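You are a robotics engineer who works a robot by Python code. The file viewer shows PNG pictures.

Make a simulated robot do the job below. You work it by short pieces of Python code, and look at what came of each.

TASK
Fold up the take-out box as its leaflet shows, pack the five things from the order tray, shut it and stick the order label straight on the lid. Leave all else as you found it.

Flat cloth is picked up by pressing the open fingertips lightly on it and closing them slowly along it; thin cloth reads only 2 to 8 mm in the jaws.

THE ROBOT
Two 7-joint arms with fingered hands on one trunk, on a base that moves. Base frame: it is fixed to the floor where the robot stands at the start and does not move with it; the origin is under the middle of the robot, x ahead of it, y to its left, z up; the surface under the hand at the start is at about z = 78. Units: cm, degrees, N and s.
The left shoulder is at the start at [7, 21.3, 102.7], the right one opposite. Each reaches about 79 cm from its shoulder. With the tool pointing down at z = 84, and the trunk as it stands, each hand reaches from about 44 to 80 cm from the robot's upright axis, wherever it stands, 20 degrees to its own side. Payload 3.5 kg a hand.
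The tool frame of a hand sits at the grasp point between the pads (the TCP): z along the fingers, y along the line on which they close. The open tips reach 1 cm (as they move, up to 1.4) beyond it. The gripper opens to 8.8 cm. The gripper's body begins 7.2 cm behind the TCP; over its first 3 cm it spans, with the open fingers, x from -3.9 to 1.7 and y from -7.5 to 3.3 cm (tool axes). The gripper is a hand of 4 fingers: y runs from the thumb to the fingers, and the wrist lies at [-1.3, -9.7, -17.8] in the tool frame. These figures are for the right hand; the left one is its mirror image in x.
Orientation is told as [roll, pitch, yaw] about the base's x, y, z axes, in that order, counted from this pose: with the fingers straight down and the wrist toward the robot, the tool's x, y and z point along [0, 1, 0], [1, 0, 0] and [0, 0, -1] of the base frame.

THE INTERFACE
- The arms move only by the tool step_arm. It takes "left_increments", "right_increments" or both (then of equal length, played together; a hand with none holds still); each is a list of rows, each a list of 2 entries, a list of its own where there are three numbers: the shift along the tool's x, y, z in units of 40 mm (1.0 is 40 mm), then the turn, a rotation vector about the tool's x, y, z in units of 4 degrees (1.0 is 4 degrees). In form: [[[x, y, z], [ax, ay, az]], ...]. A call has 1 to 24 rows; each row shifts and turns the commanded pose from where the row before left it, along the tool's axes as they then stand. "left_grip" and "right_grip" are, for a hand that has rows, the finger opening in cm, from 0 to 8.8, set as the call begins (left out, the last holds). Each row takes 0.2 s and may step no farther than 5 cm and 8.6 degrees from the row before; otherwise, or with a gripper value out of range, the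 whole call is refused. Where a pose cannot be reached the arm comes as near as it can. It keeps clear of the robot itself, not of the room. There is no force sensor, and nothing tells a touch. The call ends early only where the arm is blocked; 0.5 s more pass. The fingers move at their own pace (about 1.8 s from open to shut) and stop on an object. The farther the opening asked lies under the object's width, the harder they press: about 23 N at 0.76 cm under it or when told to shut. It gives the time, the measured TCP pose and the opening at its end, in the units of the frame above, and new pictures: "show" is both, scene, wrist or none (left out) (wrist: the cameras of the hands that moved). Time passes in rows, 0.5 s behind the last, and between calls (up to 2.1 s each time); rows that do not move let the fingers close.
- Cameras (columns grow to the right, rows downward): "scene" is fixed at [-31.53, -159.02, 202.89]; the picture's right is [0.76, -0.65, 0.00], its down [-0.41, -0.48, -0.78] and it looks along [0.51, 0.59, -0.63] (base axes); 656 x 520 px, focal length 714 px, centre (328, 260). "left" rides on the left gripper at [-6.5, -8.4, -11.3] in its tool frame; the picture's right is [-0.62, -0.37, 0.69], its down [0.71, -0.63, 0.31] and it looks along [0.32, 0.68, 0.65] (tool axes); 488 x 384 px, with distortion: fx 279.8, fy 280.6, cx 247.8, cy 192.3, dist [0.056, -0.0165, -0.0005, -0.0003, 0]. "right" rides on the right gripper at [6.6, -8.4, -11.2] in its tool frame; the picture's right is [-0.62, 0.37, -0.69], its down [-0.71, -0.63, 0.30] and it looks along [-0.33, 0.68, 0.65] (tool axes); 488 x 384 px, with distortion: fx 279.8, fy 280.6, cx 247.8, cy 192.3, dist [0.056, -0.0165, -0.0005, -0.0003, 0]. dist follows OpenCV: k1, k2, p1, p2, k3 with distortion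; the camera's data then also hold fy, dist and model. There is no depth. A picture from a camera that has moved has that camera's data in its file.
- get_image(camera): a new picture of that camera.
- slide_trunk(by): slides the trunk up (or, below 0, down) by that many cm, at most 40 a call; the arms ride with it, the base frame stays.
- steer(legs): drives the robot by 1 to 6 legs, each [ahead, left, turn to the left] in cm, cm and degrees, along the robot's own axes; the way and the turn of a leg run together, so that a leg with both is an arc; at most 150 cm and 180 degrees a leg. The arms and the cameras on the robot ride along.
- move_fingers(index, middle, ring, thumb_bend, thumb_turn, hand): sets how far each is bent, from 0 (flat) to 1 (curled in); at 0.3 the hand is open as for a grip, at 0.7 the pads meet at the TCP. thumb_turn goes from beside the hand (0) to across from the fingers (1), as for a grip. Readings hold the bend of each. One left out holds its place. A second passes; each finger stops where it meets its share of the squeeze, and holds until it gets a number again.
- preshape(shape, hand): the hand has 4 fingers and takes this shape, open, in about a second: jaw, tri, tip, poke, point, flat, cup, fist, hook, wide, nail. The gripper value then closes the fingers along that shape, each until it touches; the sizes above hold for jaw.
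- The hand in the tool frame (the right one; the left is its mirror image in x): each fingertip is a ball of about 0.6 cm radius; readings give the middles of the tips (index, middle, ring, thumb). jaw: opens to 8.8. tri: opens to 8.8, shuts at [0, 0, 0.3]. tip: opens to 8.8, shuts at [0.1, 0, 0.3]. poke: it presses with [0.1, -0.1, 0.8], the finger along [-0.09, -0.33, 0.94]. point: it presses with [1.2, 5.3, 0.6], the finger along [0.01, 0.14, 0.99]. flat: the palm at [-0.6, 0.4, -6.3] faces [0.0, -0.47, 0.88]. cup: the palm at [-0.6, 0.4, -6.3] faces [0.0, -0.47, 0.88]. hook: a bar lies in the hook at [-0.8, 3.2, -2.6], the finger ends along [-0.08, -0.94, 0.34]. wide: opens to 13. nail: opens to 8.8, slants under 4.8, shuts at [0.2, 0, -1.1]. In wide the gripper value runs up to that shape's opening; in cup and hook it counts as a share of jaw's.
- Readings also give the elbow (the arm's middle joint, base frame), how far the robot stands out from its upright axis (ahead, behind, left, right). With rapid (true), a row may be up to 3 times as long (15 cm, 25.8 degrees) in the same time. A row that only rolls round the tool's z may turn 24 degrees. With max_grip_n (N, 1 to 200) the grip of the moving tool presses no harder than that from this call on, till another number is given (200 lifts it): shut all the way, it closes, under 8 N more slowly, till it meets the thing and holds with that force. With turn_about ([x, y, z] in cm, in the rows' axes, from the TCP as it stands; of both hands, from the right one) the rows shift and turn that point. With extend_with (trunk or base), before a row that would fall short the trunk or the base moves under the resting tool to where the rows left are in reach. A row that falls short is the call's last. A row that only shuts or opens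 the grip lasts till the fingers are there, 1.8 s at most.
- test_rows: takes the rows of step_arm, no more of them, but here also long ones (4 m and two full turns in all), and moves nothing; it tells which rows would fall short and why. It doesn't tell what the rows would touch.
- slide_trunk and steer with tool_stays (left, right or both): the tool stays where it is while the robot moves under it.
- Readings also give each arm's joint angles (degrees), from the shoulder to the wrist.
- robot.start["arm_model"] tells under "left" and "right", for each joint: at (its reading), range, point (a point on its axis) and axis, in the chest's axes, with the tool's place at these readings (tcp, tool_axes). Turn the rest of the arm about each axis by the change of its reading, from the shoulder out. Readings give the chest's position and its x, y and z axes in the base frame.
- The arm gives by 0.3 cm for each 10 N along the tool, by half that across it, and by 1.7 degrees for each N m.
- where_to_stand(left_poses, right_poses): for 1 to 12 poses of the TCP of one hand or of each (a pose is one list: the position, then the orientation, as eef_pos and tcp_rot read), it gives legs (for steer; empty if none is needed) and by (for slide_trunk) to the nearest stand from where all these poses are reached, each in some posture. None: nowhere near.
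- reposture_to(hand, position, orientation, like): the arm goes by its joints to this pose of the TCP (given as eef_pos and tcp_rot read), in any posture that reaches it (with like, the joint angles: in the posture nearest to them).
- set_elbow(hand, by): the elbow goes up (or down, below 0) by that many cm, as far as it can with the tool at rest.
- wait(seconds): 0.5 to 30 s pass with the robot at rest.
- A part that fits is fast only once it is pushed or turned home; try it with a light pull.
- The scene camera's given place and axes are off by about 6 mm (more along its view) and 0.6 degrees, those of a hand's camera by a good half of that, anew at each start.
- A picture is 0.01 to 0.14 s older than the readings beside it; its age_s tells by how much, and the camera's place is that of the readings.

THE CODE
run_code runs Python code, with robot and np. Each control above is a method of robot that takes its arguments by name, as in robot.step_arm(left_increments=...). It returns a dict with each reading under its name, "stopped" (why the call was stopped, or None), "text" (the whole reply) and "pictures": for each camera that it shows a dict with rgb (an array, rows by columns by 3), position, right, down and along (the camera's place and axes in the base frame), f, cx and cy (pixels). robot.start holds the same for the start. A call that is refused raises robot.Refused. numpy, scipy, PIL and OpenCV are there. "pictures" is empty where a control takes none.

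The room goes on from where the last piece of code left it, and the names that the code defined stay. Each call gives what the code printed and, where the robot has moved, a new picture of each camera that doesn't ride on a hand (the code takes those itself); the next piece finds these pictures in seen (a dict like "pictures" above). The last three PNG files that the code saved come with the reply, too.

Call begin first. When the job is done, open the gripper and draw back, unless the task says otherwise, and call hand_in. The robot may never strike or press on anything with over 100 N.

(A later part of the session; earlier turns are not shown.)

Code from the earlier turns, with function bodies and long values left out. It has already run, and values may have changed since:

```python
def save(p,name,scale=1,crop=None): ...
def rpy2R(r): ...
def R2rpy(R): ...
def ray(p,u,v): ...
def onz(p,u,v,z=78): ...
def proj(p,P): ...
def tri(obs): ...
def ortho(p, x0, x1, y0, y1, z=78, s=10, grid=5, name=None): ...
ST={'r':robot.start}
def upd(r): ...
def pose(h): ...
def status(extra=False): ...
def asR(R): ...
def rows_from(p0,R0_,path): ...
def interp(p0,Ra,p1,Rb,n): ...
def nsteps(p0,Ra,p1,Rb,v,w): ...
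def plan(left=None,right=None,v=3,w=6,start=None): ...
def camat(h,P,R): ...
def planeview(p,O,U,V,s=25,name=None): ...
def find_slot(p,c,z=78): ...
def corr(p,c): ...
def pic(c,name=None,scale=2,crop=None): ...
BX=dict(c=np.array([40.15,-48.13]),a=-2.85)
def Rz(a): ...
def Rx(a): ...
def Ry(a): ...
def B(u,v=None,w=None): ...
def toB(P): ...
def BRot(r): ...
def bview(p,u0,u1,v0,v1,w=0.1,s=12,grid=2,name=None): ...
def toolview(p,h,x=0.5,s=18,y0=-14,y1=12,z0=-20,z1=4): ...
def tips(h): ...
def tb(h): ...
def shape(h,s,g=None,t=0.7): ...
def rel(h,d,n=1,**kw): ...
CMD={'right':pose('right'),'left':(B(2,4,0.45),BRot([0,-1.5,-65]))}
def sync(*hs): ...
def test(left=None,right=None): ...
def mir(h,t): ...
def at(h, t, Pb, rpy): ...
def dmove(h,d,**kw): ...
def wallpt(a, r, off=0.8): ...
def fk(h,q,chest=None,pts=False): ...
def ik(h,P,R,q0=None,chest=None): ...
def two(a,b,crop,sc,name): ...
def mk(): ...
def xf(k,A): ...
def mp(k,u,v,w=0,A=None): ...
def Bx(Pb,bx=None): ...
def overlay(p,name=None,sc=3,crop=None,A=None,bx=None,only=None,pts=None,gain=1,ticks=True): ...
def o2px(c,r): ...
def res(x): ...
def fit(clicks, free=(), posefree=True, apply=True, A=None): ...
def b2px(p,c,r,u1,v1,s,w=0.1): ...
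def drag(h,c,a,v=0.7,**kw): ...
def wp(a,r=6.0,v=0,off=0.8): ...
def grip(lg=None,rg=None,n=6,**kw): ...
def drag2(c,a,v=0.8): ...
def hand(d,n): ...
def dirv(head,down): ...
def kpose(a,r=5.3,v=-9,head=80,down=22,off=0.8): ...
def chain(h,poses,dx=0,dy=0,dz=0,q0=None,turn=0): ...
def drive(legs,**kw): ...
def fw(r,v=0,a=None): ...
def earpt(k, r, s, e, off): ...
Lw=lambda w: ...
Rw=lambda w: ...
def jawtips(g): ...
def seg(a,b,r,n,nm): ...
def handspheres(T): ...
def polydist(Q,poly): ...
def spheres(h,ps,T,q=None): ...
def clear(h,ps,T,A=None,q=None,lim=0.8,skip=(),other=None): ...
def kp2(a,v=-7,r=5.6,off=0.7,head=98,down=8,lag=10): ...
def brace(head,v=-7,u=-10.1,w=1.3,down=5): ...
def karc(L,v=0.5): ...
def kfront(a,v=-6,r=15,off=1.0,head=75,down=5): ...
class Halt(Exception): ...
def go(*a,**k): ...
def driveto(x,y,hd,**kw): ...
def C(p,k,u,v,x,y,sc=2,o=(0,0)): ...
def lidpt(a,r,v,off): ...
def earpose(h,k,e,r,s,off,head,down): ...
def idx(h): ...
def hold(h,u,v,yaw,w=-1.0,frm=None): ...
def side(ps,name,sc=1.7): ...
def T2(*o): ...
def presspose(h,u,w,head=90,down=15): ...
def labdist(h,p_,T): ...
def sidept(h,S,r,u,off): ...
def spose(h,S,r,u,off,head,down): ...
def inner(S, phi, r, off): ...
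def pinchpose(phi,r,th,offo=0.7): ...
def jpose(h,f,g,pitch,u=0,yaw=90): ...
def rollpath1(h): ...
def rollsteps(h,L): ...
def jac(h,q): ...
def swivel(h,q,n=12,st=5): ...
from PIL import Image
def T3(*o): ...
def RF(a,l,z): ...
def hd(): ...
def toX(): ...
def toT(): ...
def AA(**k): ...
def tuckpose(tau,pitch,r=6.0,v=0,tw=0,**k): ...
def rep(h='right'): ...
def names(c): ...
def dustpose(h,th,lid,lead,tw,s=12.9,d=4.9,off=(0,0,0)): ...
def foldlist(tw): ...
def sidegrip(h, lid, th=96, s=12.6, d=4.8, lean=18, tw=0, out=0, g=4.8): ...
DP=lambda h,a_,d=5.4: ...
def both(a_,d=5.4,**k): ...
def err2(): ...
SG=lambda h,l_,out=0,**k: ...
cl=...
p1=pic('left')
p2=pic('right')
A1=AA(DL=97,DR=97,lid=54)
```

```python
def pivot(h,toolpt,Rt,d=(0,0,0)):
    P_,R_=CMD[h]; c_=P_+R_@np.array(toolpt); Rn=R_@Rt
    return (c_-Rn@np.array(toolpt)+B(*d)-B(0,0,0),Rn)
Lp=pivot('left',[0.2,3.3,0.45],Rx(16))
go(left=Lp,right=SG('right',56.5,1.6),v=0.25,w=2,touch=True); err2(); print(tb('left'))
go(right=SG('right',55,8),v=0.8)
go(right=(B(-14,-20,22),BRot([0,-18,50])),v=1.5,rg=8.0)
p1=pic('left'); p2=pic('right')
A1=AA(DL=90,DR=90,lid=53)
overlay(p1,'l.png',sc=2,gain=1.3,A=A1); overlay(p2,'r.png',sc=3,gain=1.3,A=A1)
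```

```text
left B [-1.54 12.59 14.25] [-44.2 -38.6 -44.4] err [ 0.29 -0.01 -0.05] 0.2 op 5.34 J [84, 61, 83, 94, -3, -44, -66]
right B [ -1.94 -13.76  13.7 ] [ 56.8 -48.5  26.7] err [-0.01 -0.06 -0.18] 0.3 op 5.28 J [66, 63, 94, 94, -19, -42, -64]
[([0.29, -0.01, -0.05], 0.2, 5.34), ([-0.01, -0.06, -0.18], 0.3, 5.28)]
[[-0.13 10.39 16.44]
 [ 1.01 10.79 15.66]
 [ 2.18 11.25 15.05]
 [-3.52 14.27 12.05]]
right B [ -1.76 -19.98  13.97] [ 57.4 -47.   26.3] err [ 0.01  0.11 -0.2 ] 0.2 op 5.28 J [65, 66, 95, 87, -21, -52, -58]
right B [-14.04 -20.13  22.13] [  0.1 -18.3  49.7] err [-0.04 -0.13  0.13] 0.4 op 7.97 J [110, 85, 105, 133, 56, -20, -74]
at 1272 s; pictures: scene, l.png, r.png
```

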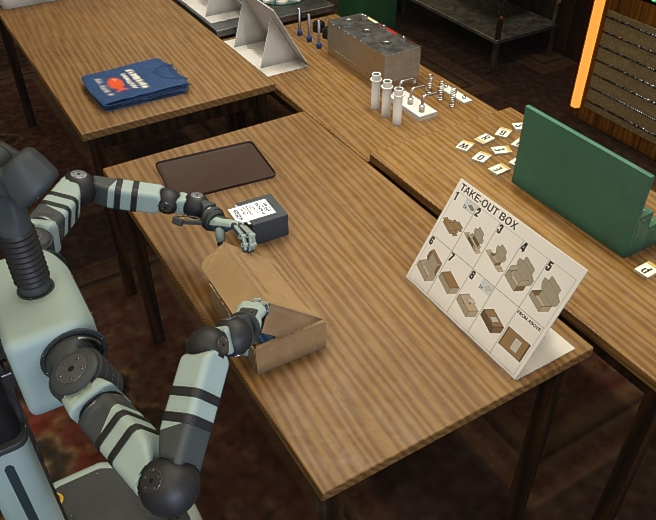

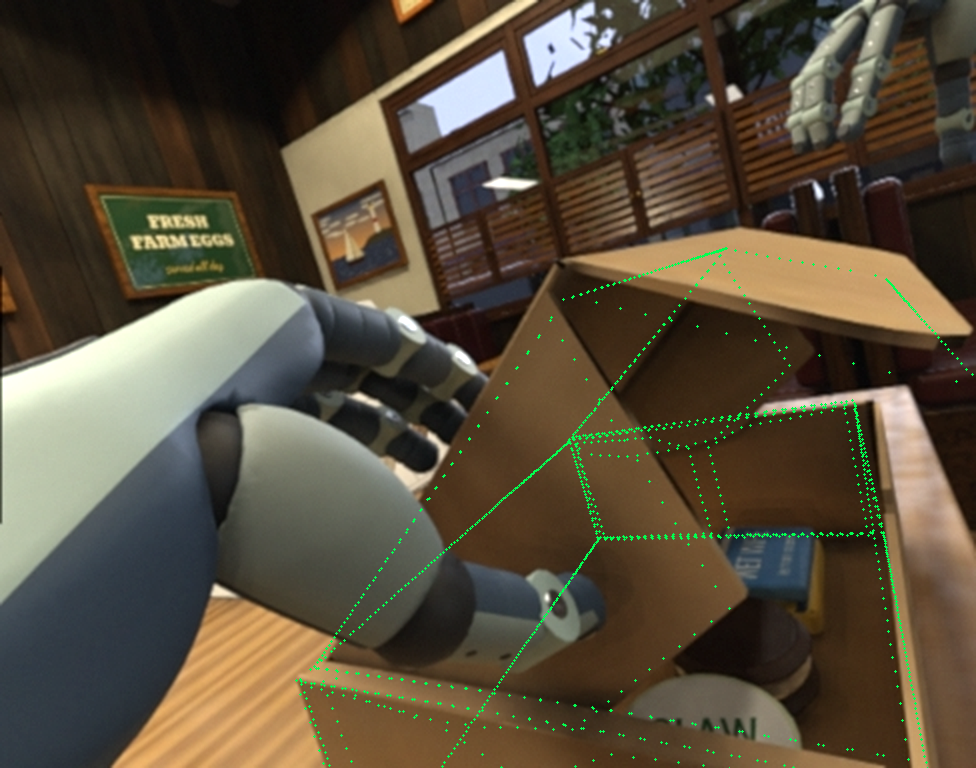

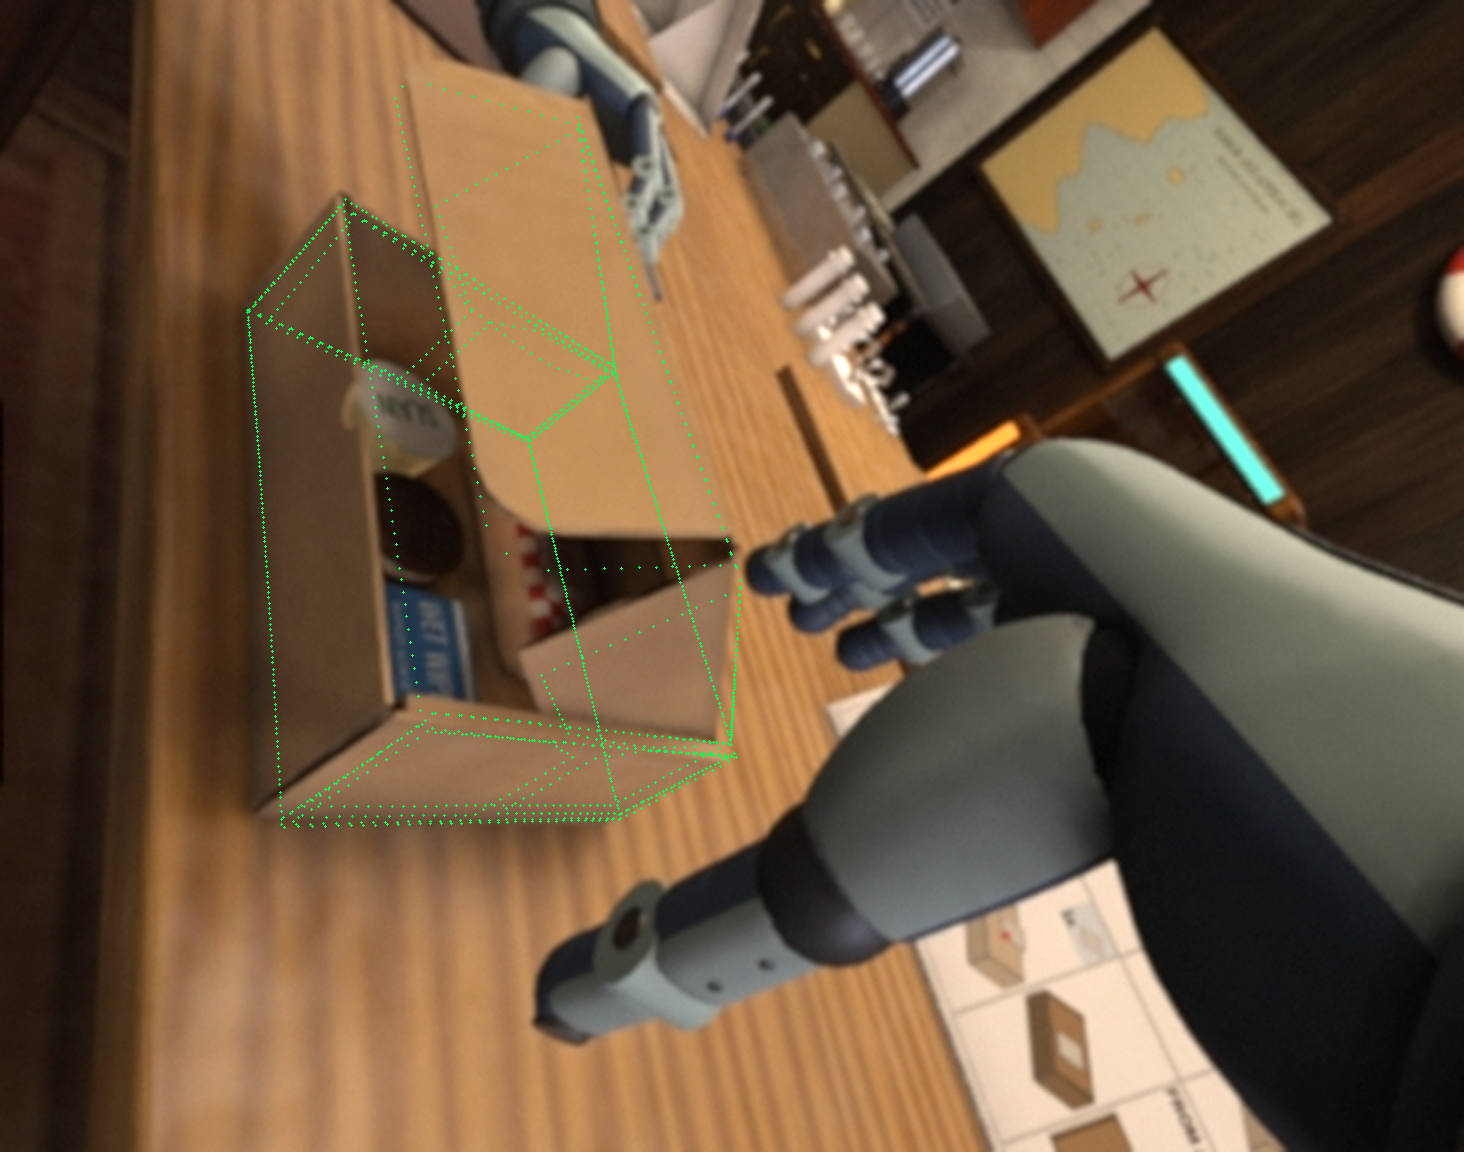

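```python
cl=[C(p2,'floor',-9.1,-13.3,254,812,3),C(p2,'floor',-9.1,13.3,250,311,3),C(p2,'floor',9.1,-13.3,607,819,3),C(p2,'F',-17.2,13.1,341,193,3),C(p2,'F',-17.2,-13.1,392,706,3),C(p1,'F',-17.2,-13.1,878,401)]
fit(cl,free=('F',))
def TT(a_,b_):
    X,e_=tri([(p1,a_[0]/2-.25,a_[1]/2-.25),(p2,b_[0]/3-.33,b_[1]/3-.33)]); return np.round(toB(X),2),np.round(e_,1)
print('lid L',TT((557,263),(587,99)),'lid R',TT((740,228),(736,545)))
print('DR',TT((815,351),(521,653)),'T tip R',TT((890,255),(483,485)),'T tip L',TT((974,332),(407,80)),'F R',TT((878,401),(392,706)))
print(mp('lid',34.6,12.4,0,A1),mp('T',42.5,0,0,A1),mp('DR',31.4,-19.6,0,A1),mp('F',-17.2,0))
```

```text
{'c': array([ 39.23, -53.04]), 'a': np.float64(-10.703707474195802)} {'F': np.float64(88.8)} res [ 0.2 -0.6 -0.1 -2.4  0.4  0.7 -0.4  1.5 -1.2  0.4 -0.5  1.4]
lid L (array([-4.75, 12.25, 19.65]), array([0.6, 0.2])) lid R (array([ -4.65, -12.13,  19.65]), array([0.3, 0.3]))
DR (array([ -6.93, -12.52,  11.83]), array([0.2, 0.3])) T tip R (array([-11.18, -10.14,  16.14]), array([2.8, 2.9])) T tip L (array([-11.62,   9.66,  16.01]), array([1.5, 0.4])) F R (array([ -9.31, -13.12,   8.29]), array([0.1, 0.1]))
[-4.47 12.4  18.81] [-11.47   0.    15.15] [ -6.38 -12.4   11.17] [-9.27  0.    8.1 ]
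at 1272 s; pictures: none, as the robot has not moved
```

```python
HU,HW,LL=9.2,8.45,17.8
def loc(phi,a_,n_):   # a_ along the lid from the hinge, n_ towards its inner side
    f_=np.radians(phi); return np.array([HU-a_*np.sin(f_)-n_*np.cos(f_),HW+a_*np.cos(f_)-n_*np.sin(f_)])
def tuck2(phi,tau,r=4.3,s=15.3,of=0.6,ot=0.6,v=0.5):
    t_=np.radians(tau); F_=loc(phi,s,-of); T_=loc(phi,LL+r*np.cos(t_)+ot*np.sin(t_),r*np.sin(t_)-ot*np.cos(t_))
    d_=F_-T_; g_=np.linalg.norm(d_)-1.2; pit=-np.degrees(np.arctan2(d_[1],d_[0])); R_=BRot([0,pit,0]); m_=(F_+T_)/2
    return (B(m_[0],v,m_[1])-R_@np.array([0,0,0.45]),R_),g_,pit
BX['a']=float(BX['a'])
seq=[tuck2(51,66,of=1.4,ot=1.5),tuck2(52,70),tuck2(53,83),tuck2(54,95),tuck2(55,107),tuck2(64,107),tuck2(72,107)]
for p_,g_,pit in seq: print(np.round(toB(p_[0]),1),round(g_,2),round(pit))
up=(seq[0][0][0]+[0,0,5],seq[0][0][1])
ok=test(right=[up]+[s_[0] for s_ in seq])
for c_ in chain('right',[up]+[s_[0] for s_ in seq]): print(c_)
```

```text
[-5.5  0.5 19.6] 6.14 -1
[-5.7  0.5 18.4] 5.14 -6
[-5.7  0.5 17.7] 4.81 -16
[-5.6  0.5 17.1] 4.44 -25
[-5.4  0.5 16.6] 4.01 -35
[-6.5  0.5 14.2] 4.01 -44
[-7.1  0.5 12. ] 4.01 -52
right hand would fall short: row 7, 8 (row 7: the arm would meet the robot's body; short by 2.6 cm and 8.0 degrees; the last pose is in reach with the trunk moved by 5.0 cm; with extend_with the robot looks for a place from which the rows are in reach)
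([143, 6, 72, 100, 72, -12, 4], np.float64(0.0), 12)
([142, 5, 65, 106, 65, -7, 11], np.float64(0.0), 19)
([143, 3, 64, 112, 63, 0, 18], np.float64(0.0), 21)
([145, -1, 62, 119, 65, 11, 28], np.float64(0.0), 19)
([146, -8, 59, 123, 69, 20, 40], np.float64(0.0), 15)
([146, -19, 56, 126, 75, 28, 56], np.float64(0.0), 4)
([141, -23, 53, 128, 84, 34, 67], np.float64(3.0), 0)
([138, -23, 49, 126, 84, 41, 67], np.float64(7.3), 0)
at 1272 s; pictures: scene
```

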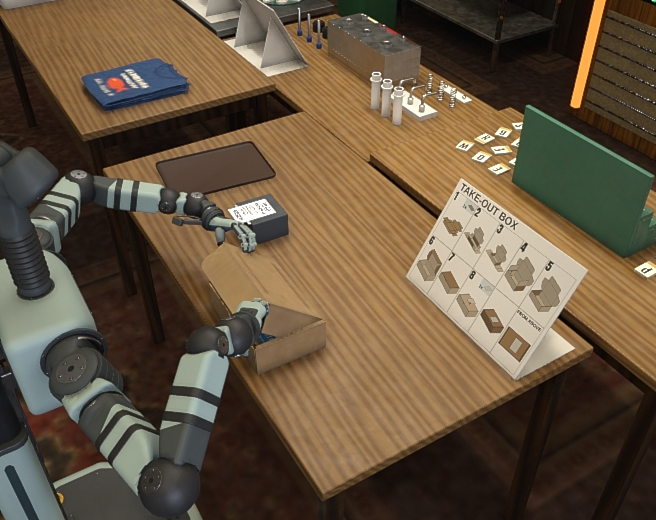

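```python
seq=[tuck2(51,66,of=1.4,ot=1.5,v=-1.5)]+[tuck2(*a_,v=-1.5) for a_ in [(52,70),(53,83),(54,95),(55,107),(64,107),(72,107)]]
up=(seq[0][0][0]+[0,0,5],seq[0][0][1])
for dx,dy,dz in [(-8,0,0),(-8,8,0),(-6,12,0),(0,12,0),(-10,12,0)]:
    c_=chain('right',[up]+[s_[0] for s_ in seq],dx=dx,dy=dy,dz=dz)
    print(dx,dy,dz,[x[2] for x in c_],c_[-1],chain('left',[pose('left')],dx=dx,dy=dy,dz=dz))
```

```text
-8 0 0 [13, 21, 23, 23, 21, 15, 2, 0] ([126, -23, 40, 110, 84, 50, 61], np.float64(3.2), 0) [([82, 46, 85, 65, -3, -58, -64], np.float64(0.0), 57)]
-8 8 0 [13, 21, 25, 26, 26, 23, 10, 0] ([126, -23, 26, 118, 84, 56, 76], np.float64(1.8), 0) [([82, 37, 85, 64, -3, -49, -64], np.float64(0.0), 60)]
-6 12 0 [13, 21, 24, 26, 23, 19, 10, 0] ([127, -23, 19, 125, 84, 60, 84], np.float64(2.4), 0) [([82, 35, 85, 70, -3, -42, -64], np.float64(0.0), 58)]
0 12 0 [11, 19, 21, 14, 8, 4, 0, 0] ([135, -23, 23, 137, 84, 57, 87], np.float64(5.7), 0) [([83, 44, 83, 90, -4, -30, -65], np.float64(0.0), 54)]
-10 12 0 [14, 22, 26, 28, 30, 29, 20, 25] ([107, 27, 57, 119, 57, 87, -4], np.float64(0.0), 25) [([82, 27, 86, 53, -3, -51, -63], np.float64(0.0), 50)]
at 1272 s; pictures: none, as the robot has not moved
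```

```python
kw=dict(v=-1.5,s=13.6,r=4.1)
seq=[tuck2(51,66,of=1.3,ot=1.5,**kw)]+[tuck2(*a_,**kw) for a_ in [(52,70),(53,83),(54,95),(55,107),(64,107),(73,107)]]
for p_,g_,pit in seq: print(np.round(toB(p_[0]),1),round(g_,2),round(pit))
up=(seq[0][0][0]+[0,0,5],seq[0][0][1])
ok=test(right=[up]+[s_[0] for s_ in seq])
if ok:
    go(right=up,v=1.5,rg=round(seq[0][1],1))
    go(right=seq[0][0],v=0.6,touch=True)
    p1=pic('left'); p2=pic('right'); side([p1,p2],'a.png'); print(tb('right'))
```

```text
[-4.7 -1.5 19. ] 7.29 7
[-4.9 -1.5 18. ] 6.29 3
[-4.8 -1.5 17.3] 5.81 -4
[-4.7 -1.5 16.8] 5.29 -11
[-4.5 -1.5 16.3] 4.7 -18
[-5.6 -1.5 14. ] 4.7 -27
[-6.3 -1.5 11.6] 4.7 -36
right hand would fall short: row 8 (row 8: the arm would meet the robot's body; short by 1.1 cm and 4.0 degrees; another posture of the arm reaches the last pose; with extend_with the robot looks for a place from which the rows are in reach)
at 1272 s; pictures: scene
```

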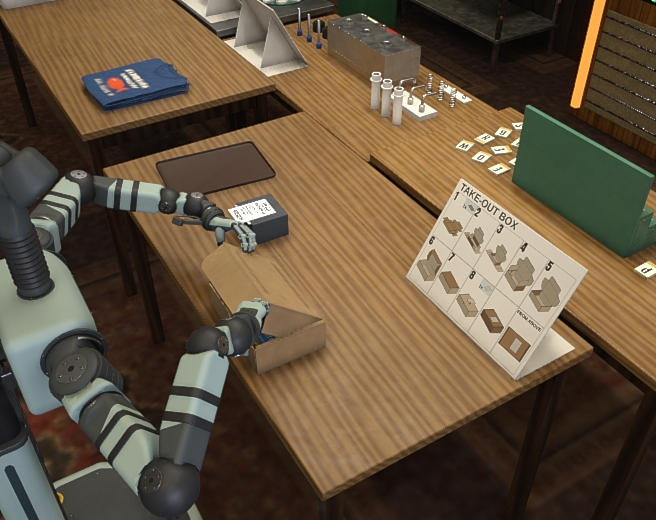

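```python
kw=dict(v=-2.5,s=13.6,r=4.1)
def tw_(s_,a_=12): return ((s_[0][0],s_[0][1]@Ry(a_)),s_[1],s_[2])
seq=[tw_(tuck2(51,66,of=1.3,ot=1.5,**kw))]+[tw_(tuck2(*a_,**kw)) for a_ in [(52,70),(53,83),(54,95),(55,107),(64,107),(73,107)]]
up=(seq[0][0][0]+[0,0,5],seq[0][0][1])
ok=test(right=[up]+[s_[0] for s_ in seq])
if ok:
    go(right=up,v=1.5,rg=round(seq[0][1],1))
    go(right=seq[0][0],v=0.6,touch=True)
    p1=pic('left'); p2=pic('right'); side([p1,p2],'a.png'); print(tb('right'))
```

```text
right hand would fall short: row 8 (row 8: the arm would meet the robot's body; short by 0.4 cm and 1.0 degrees; another posture of the arm reaches the last pose; with extend_with the robot looks for a place from which the rows are in reach)
at 1272 s; pictures: scene
```

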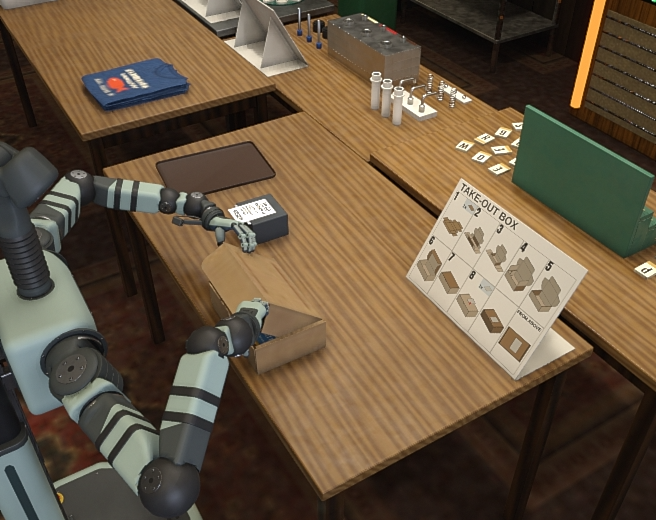

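```python
drive([[-7,3,0]],tool_stays='left'); sync(); print(tb('left'))
ok=test(right=[up]+[s_[0] for s_ in seq])
if ok:
    go(right=up,v=1.5,rg=round(seq[0][1],1))
    go(right=seq[0][0],v=0.6,touch=True)
    p1=pic('left'); p2=pic('right'); side([p1,p2],'a.png'); print(tb('right'))
```

```text
[-19.8, -40.35, -9.4] None
[[-0.23 10.24 16.26]
 [ 0.89 10.68 15.61]
 [ 2.04 11.19 14.99]
 [-3.79 13.97 12.02]]
every row is in reach
right B [-4.68 -2.46 24.11] [12.   7.5 -0.2] err [0.02 0.04 0.09] 0.2 op 7.31 J [131, 20, 73, 84, 69, -15, -15]
right B [-4.78 -2.62 19.01] [12.   7.5  0. ] err [-0.08 -0.12 -0.01] 0.0 op 7.31 J [127, 22, 71, 91, 65, -8, -12]
[[-0.57 -2.12 18.25]
 [-0.57 -3.44 18.  ]
 [-0.6  -4.88 17.96]
 [-9.01 -2.59 19.26]]
at 1281 s; pictures: scene, a.png
```

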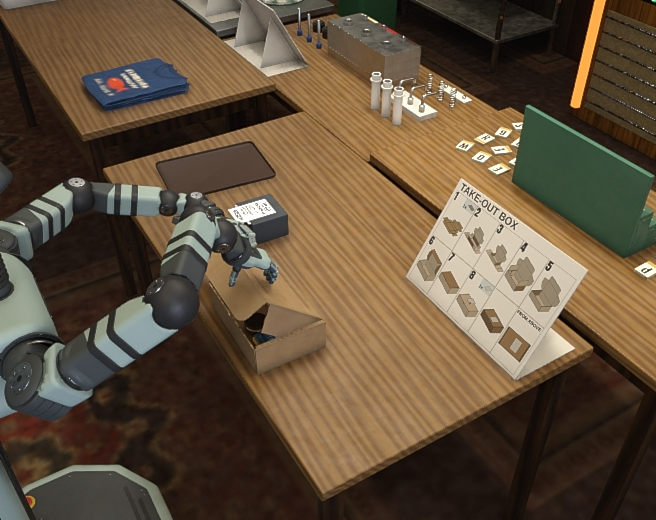

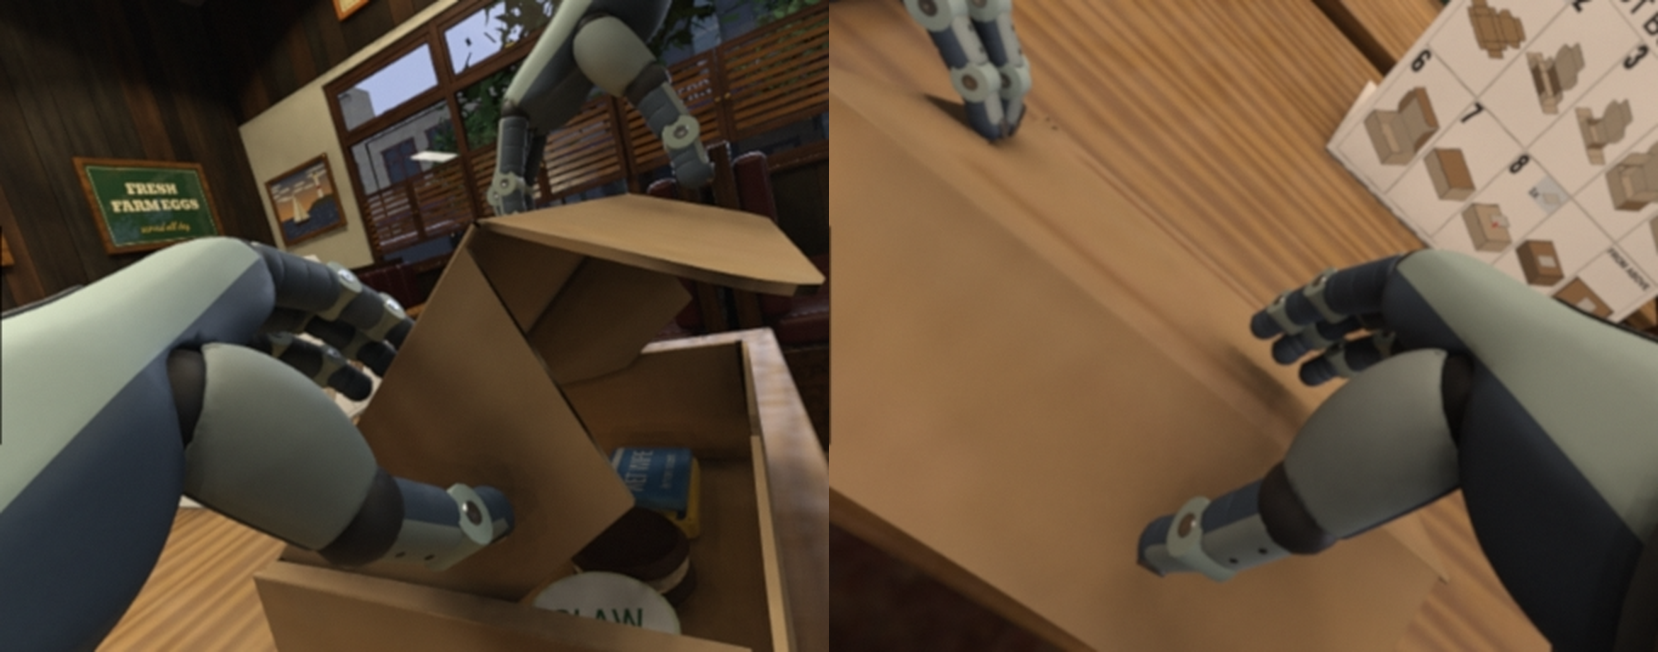

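```python
go(right=seq[1][0],v=0.3,w=2,touch=True,rg=round(seq[1][1],2))
P_,R_=CMD['left']; go(left=[(P_+B(0.5,3,1)-B(0,0,0),R_),(P_+B(-5,7,-1)-B(0,0,0),R_)],v=0.8)
ims=[]
for s_ in seq[2:5]:
    go(right=s_[0],v=0.3,w=2,touch=True,rg=round(s_[1],2)); print(tb('right')[[1,3]].ravel())
p1=pic('left'); overlay(p1,'l.png',sc=2,gain=1.3,A=AA(DL=90,DR=90,lid=55,T=107))
```

```text
right B [-4.91 -2.57 18.23] [12.   3.7  0. ] err [-0.06 -0.07  0.26] 0.3 op 6.37 J [126, 24, 71, 97, 63, -2, -9]
left B [-6.73 19.38 13.22] [-44.3 -38.4 -42.1] err [0.   0.   0.01] 0.1 op 5.33 J [83, 59, 80, 83, -7, -53, -65]
right B [-5.02 -2.69 17.71] [12.1 -3.8  0.1] err [-0.2  -0.19  0.39] 0.2 op 5.43 J [126, 26, 70, 104, 61, 8, -6]
[-1.64 -3.52 17.4  -8.31 -2.65 17.11]
right B [-4.9  -2.61 16.94] [ 12.  -10.6   0.2] err [-0.17 -0.11  0.18] 0.3 op 5.42 J [126, 27, 69, 110, 59, 18, -3]
[-1.65 -3.39 17.06 -8.27 -2.57 15.96]
right B [-4.73 -2.65 16.57] [ 11.9 -17.5   0.3] err [-0.18 -0.15  0.3 ] 0.4 op 4.58 J [125, 27, 67, 115, 57, 29, -2]
[-1.89 -3.49 16.97 -7.59 -2.55 15.39]
at 1290 s; pictures: scene, l.png
```

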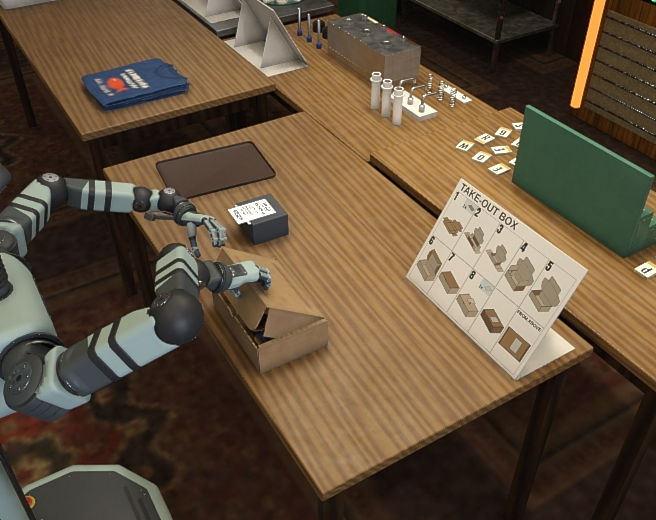

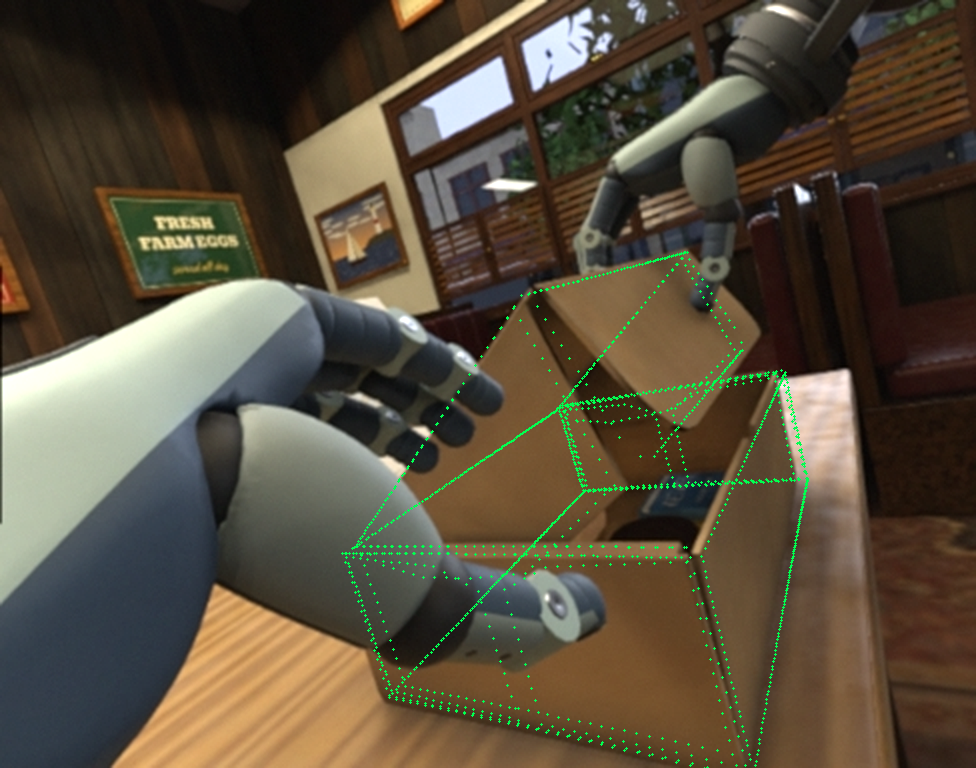

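```python
def onv(p,x,y,v_,sc=2):
    a_=toB(onz(p,x/sc-(sc-1)/(2*sc),y/sc-(sc-1)/(2*sc),z=80)); c_=toB(np.array(p['position'])); d_=a_-c_
    return np.round(c_+d_*(v_-c_[1])/d_[1],2)
save(p1,'a.png',4,crop=(230,100,430,300))
for n_,x_,y_,v_ in [('tipL',690,425,11.0),('tipR',760,335,-11.0),('lidL',533,287,12.2),('lidR',686,249,-12.2),('FL',696,549,13.1),('FR',778,373,-13.1)]: print(n_,onv(p1,x_,y_,v_))
```

```text
tipL [-9.33 11.   12.17]
tipR [ -8.59 -11.    11.49]
lidL [-5.29 12.2  18.5 ]
lidR [ -4.89 -12.2   18.52]
FL [-9.15 13.1   8.45]
FR [ -8.83 -13.1    8.2 ]
at 1290 s; pictures: a.png
```

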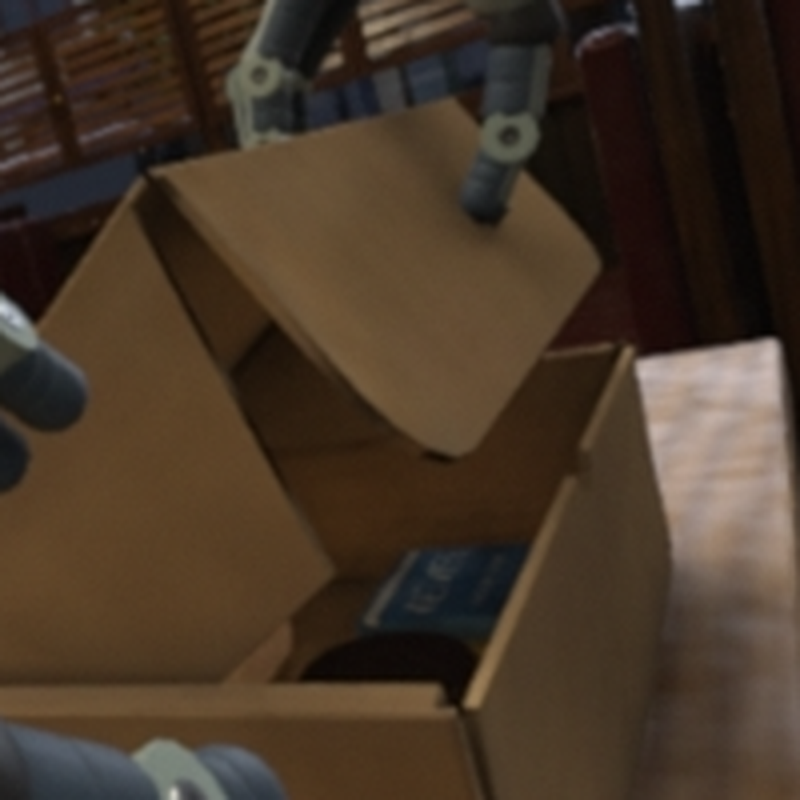

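```python
BX['c']=B(0.25,0,0)[:2]
s_=tw_(tuck2(56,117,**kw)); print(s_[1],s_[2])
go(right=s_[0],v=0.25,w=2,touch=True,rg=round(s_[1],2)); print(tb('right')[[1,3]].ravel())
p1=pic('left'); save(p1,'a.png',4,crop=(230,100,430,300))
```

```text
4.160584420536499 -23.588630284409472
right B [-4.53 -2.66 16.16] [ 11.8 -23.5   0. ] err [-0.15 -0.16  0.27] 0.2 op 4.02 J [123, 27, 66, 118, 57, 38, -1]
[-1.95 -3.48 16.78 -7.09 -2.62 14.73]
at 1291 s; pictures: scene, a.png
```

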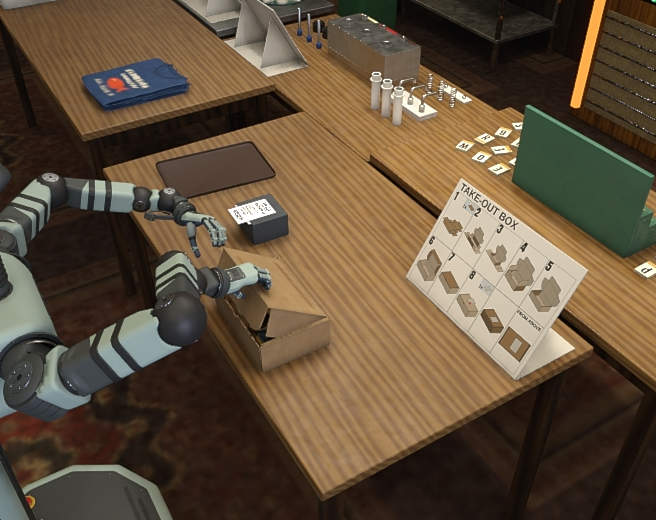

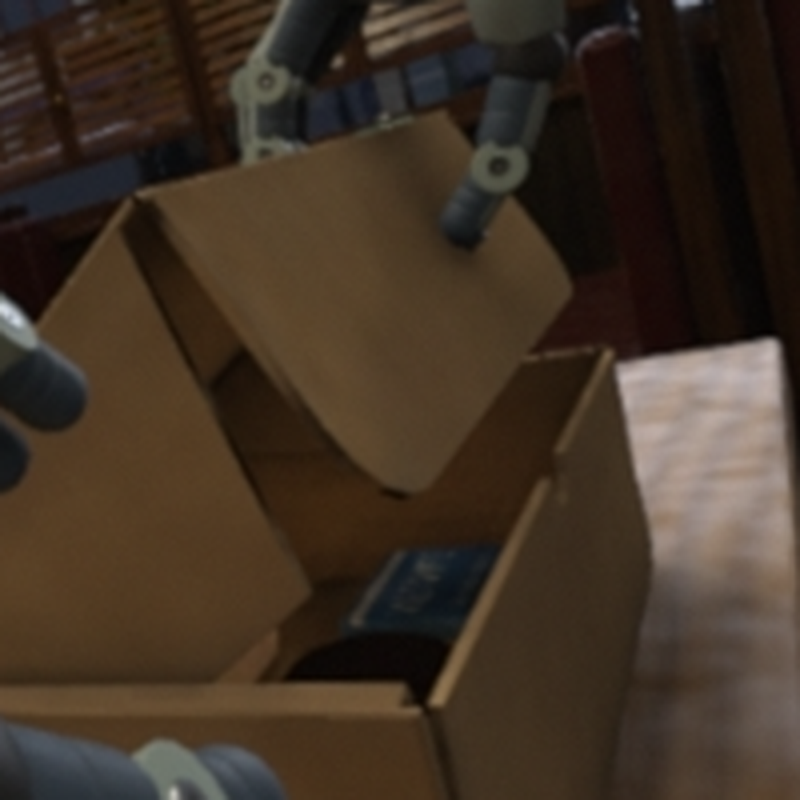

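```python
def meas(p,pts):
    for n_,x_,y_,v_ in pts: print(n_,onv(p,230*4+x_,100*4+y_,v_,sc=4),end='; ')
    print()
meas(p1,[('tipL',410,490,11.0),('tipR',571,291,-11),('lidL',140,193,12.2),('lidR',443,111,-12.2),('FL',437,705,13.1),('FR',608,350,-13.1)])
grip(rg=3.1,n=4); print(tb('right')[[1,3]].ravel()); err2()
p1=pic('left'); save(p1,'a.png',4,crop=(230,100,430,300))
```

```text
tipL [-8.49 11.   11.5 ]; tipR [ -7.78 -11.    10.96]; lidL [-5.28 12.2  18.19]; lidR [ -4.71 -12.2   18.18]; FL [-8.76 13.1   8.28]; FR [ -8.14 -13.1    8.22]; 
open 5.33 4.0 None
[-1.96 -3.49 16.76 -7.12 -2.56 14.76]
[([-0.19, -0.13, 0.07], 0.2, 5.33), ([-0.16, -0.17, 0.25], 0.2, 4.0)]
at 1292 s; pictures: scene, a.png
```

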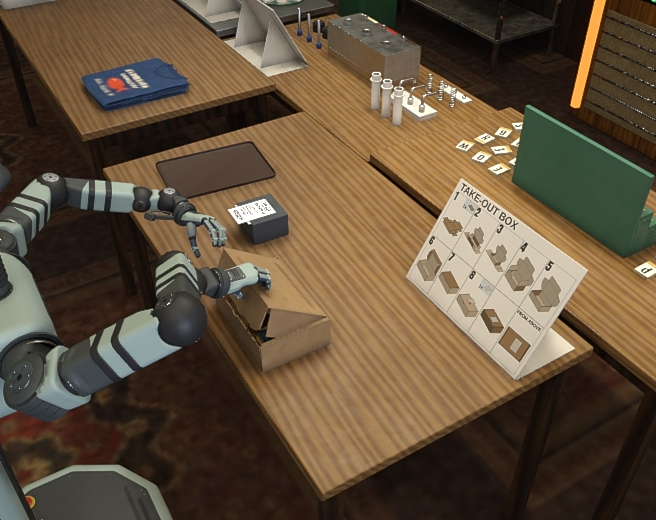

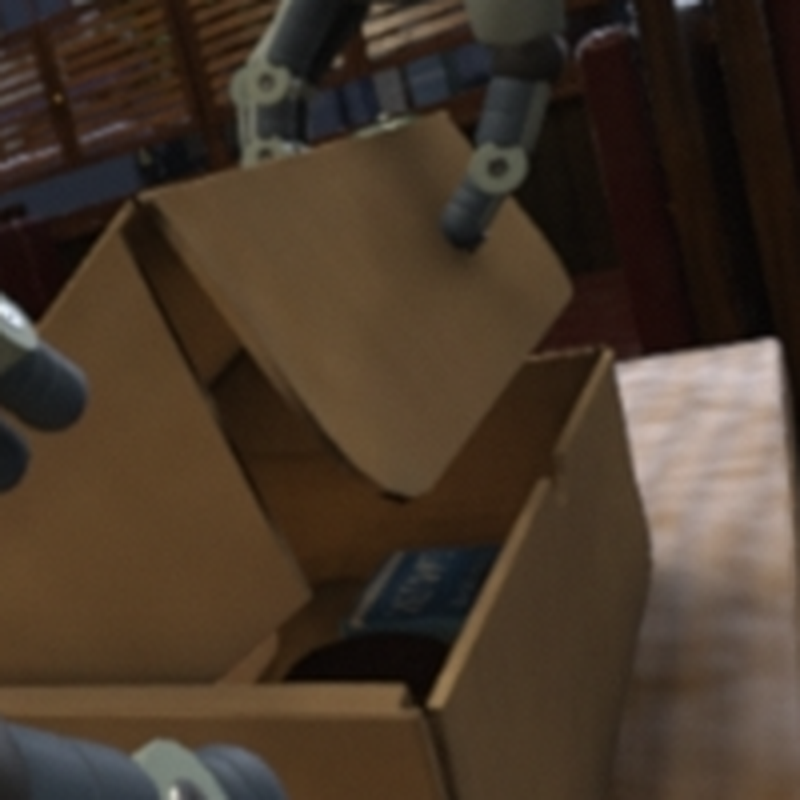

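```python
BX['c']=B(0.75,0,0)[:2]; BX['a']+=1.35
P_,R_=CMD['left']
go(left=(B(-4,21,15),BRot([0,-25,-90])),v=1.0)
p1=pic('left'); overlay(p1,'l.png',sc=3,gain=1.3,A=AA(DL=90,DR=90,lid=57,T=99))
```

```text
left B [-4.17 20.89 15.17] [  0.2 -25.  -90.1] err [-0.17 -0.11  0.17] 0.2 op 5.33 J [112, 42, 51, 67, 0, -69, -96]
at 1294 s; pictures: scene, l.png
```

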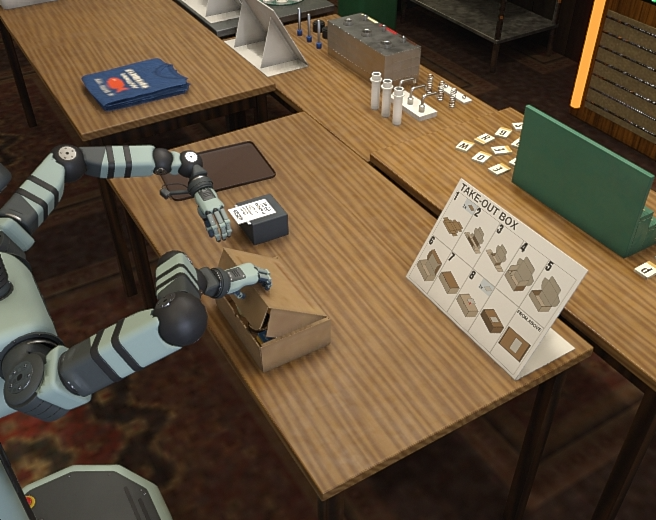

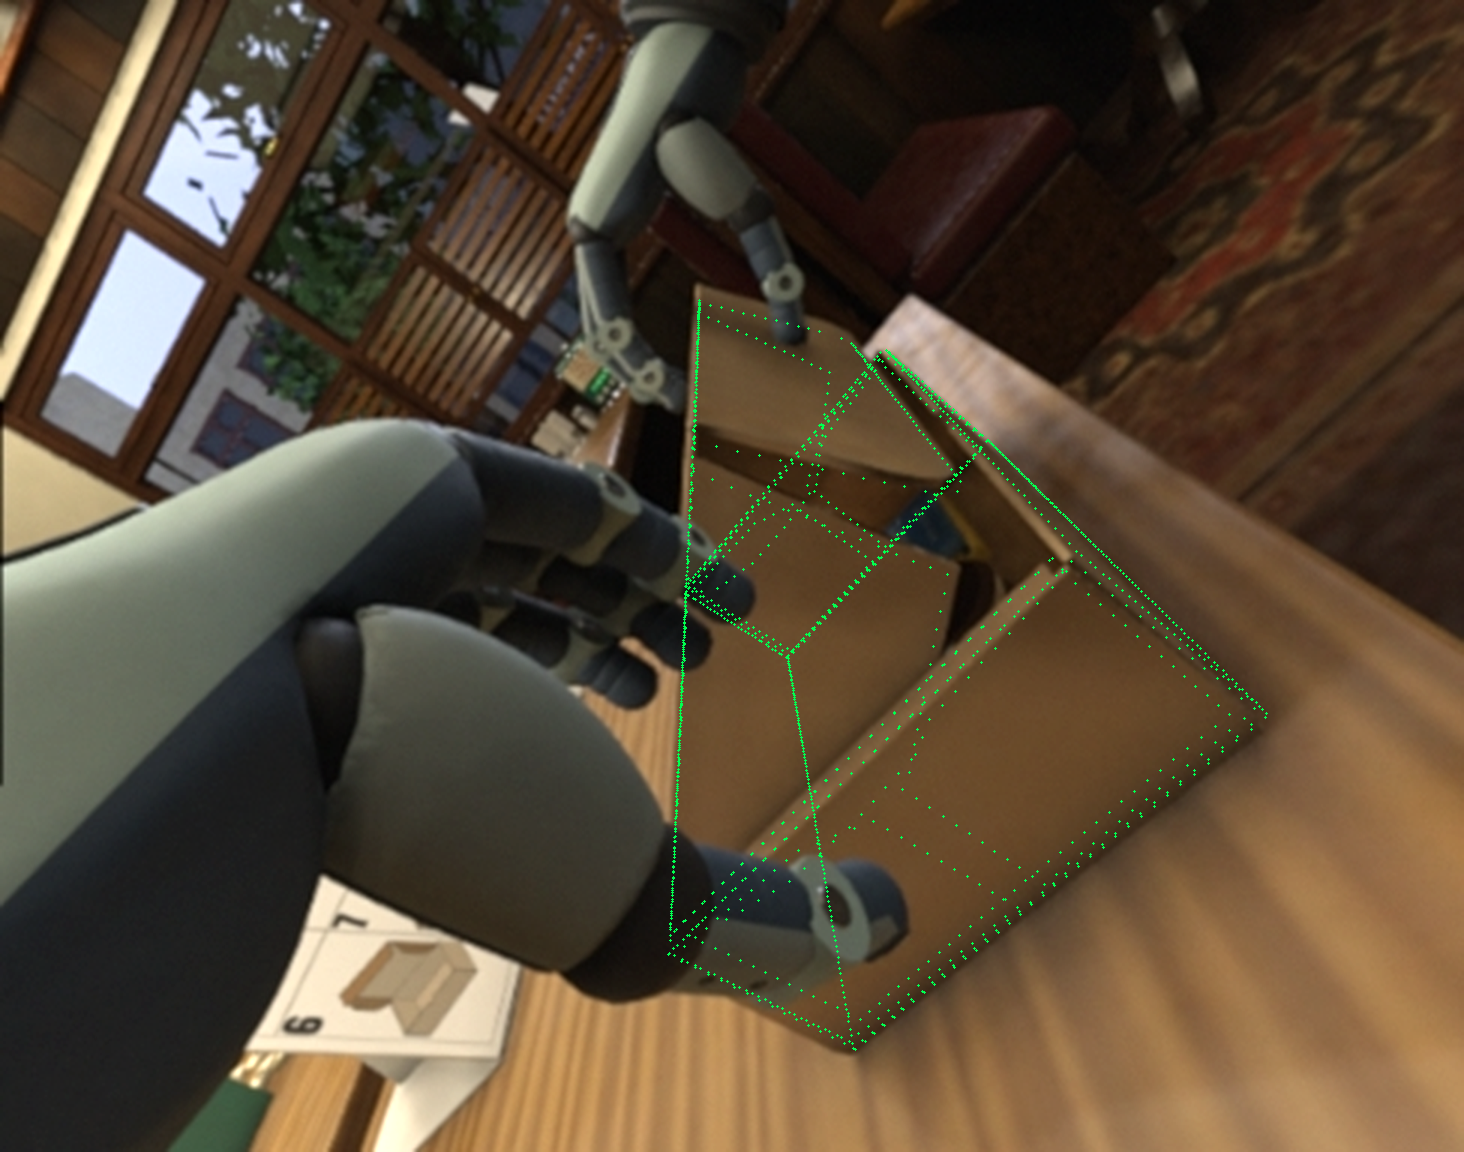

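```python
RL=BRot([0,-40,-90])@Ry(-4)
tp=np.array([0.9,3.3,0.5])
def rim(v_,w_): return (B(-1.5,v_,w_)-RL@tp,RL)
go(left=rim(13.4,10.5),v=1.0); print(tb('left'))
go(left=rim(13.0,9.2),v=0.3,touch=True); print(tb('left'))
go(left=rim(13.0,8.4),v=0.2,touch=True); print(tb('left'))
p1=pic('left'); save(p1,'l.png',3)
```

```text
left B [-2.46 16.23  8.81] [ -3.9 -40.2 -90. ] err [-0.1  -0.06  0.  ] 0.2 op 5.33 J [86, 35, 71, 50, -9, -76, -94]
[[-2.99 13.52 10.74]
 [-1.55 13.52 10.7 ]
 [-0.16 13.59 10.82]
 [-2.53 18.69  6.46]]
left B [-2.43 16.08  7.62] [ -4.  -40.3 -89.9] err [-0.06  0.19  0.11] 0.3 op 5.29 J [84, 34, 71, 49, -9, -76, -95]
[[-2.95 13.37  9.56]
 [-1.51 13.38  9.52]
 [-0.12 13.45  9.63]
 [-2.5  18.54  5.27]]
left B [-2.36 15.84  6.96] [ -3.8 -40.3 -90.1] err [ 0.01 -0.05  0.25] 0.3 op 5.38 J [84, 34, 71, 48, -10, -76, -95]
[[-2.89 13.13  8.9 ]
 [-1.52 13.02  8.82]
 [-0.06 13.21  8.98]
 [-2.42 18.29  4.61]]
at 1299 s; pictures: scene, l.png
```

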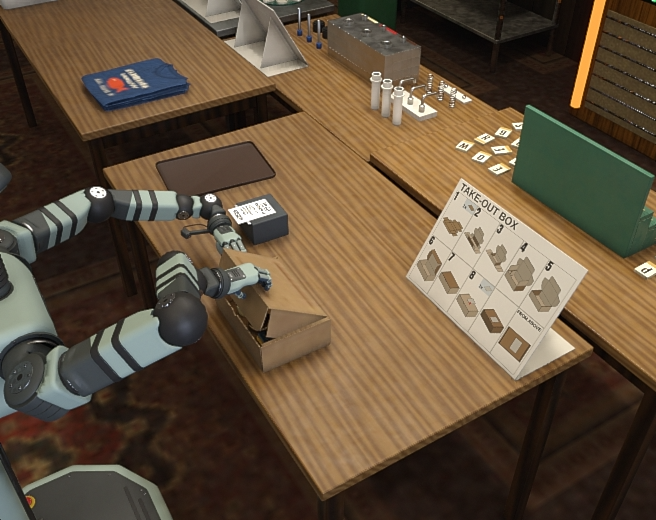

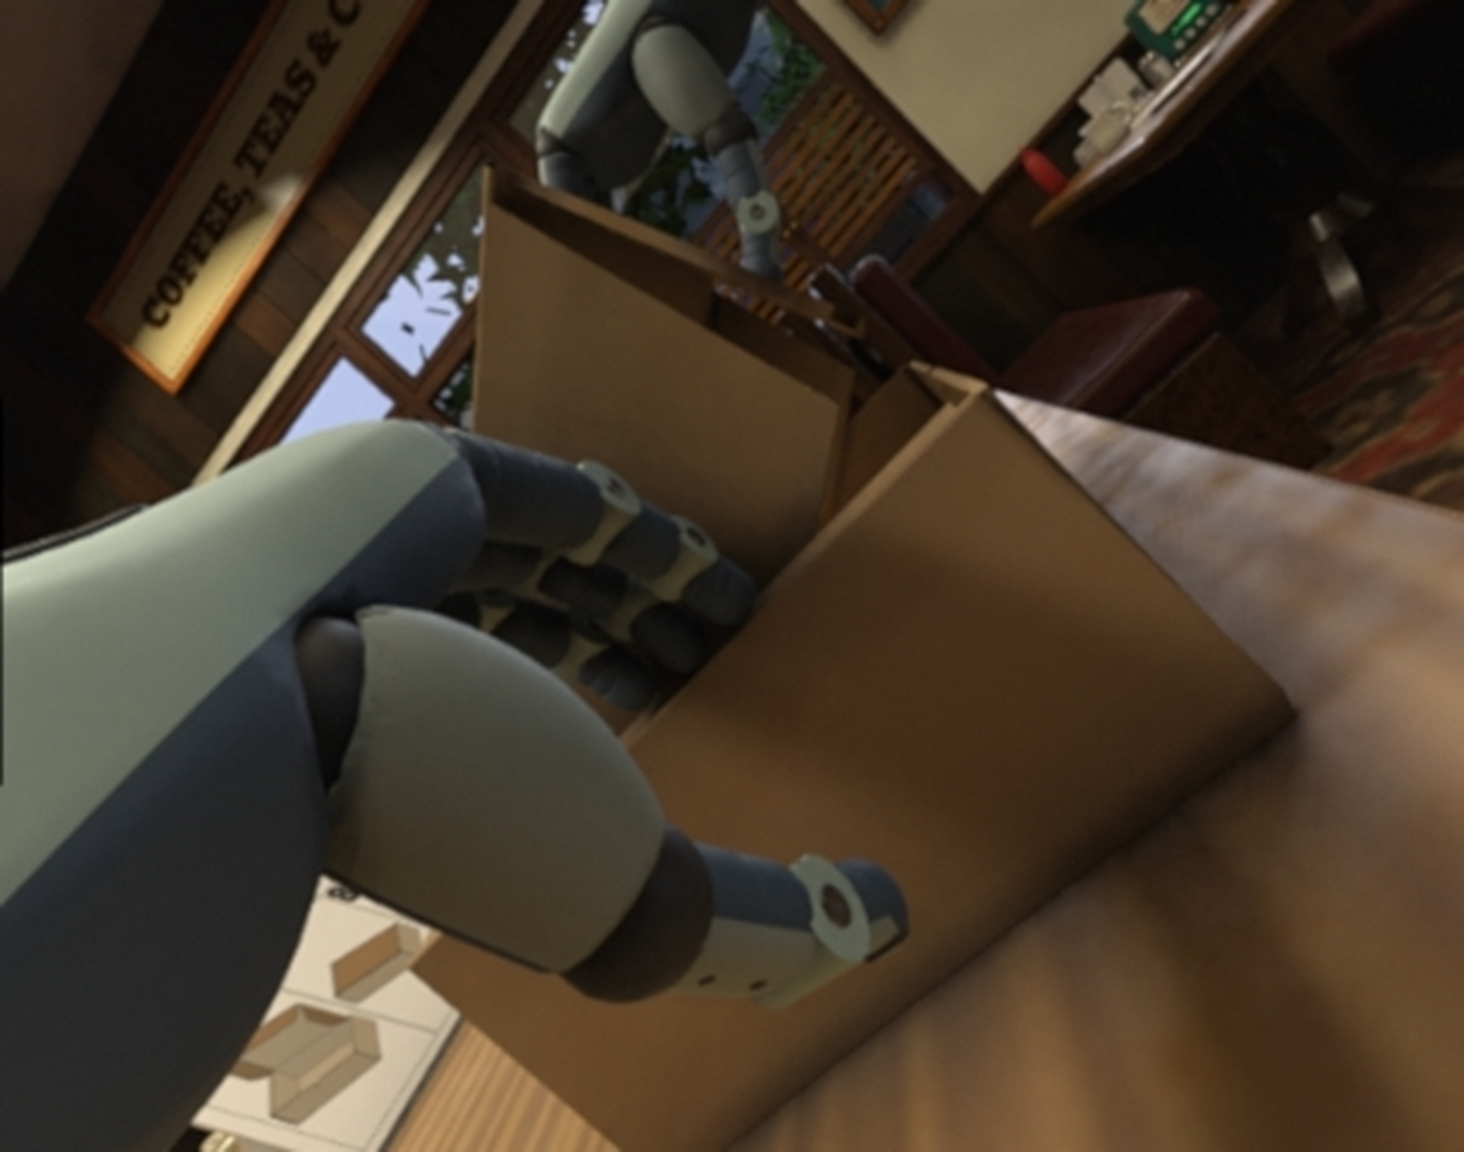

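```python
go(left=rim(13.0,8.05),v=0.2,touch=True); print(tb('left'))
q0=pic('left')
P_,R_=CMD['right']
go(right=(P_+B(0.55,0,-0.35)-B(0,0,0),R_),v=0.15,touch=True); print(tb('right')[[1,3]].ravel())
p1=pic('left')
im=np.hstack([x['rgb'][40:190,150:350] for x in (q0,p1)])
Image.fromarray(np.clip(im*1.5,0,255).astype(np.uint8)).resize((im.shape[1]*4,im.shape[0]*4),Image.LANCZOS).save('a.png')
```

```text
left B [-2.35 15.94  6.81] [ -3.6 -40.5 -90.1] err [0.01 0.05 0.45] 0.6 op 5.44 J [83, 34, 72, 48, -10, -76, -95]
[[-2.85 13.12  8.8 ]
 [-1.38 13.04  8.82]
 [-0.05 13.32  8.84]
 [-2.42 18.39  4.45]]
right B [-4.94 -2.52 15.81] [ 12.  -23.7  -1.3] err [-0.31 -0.15  0.27] 0.1 op 3.57 J [123, 27, 65, 117, 55, 38, -2]
[-2.69 -3.41 16.34 -7.34 -2.37 14.4 ]
at 1301 s; pictures: scene, a.png
```

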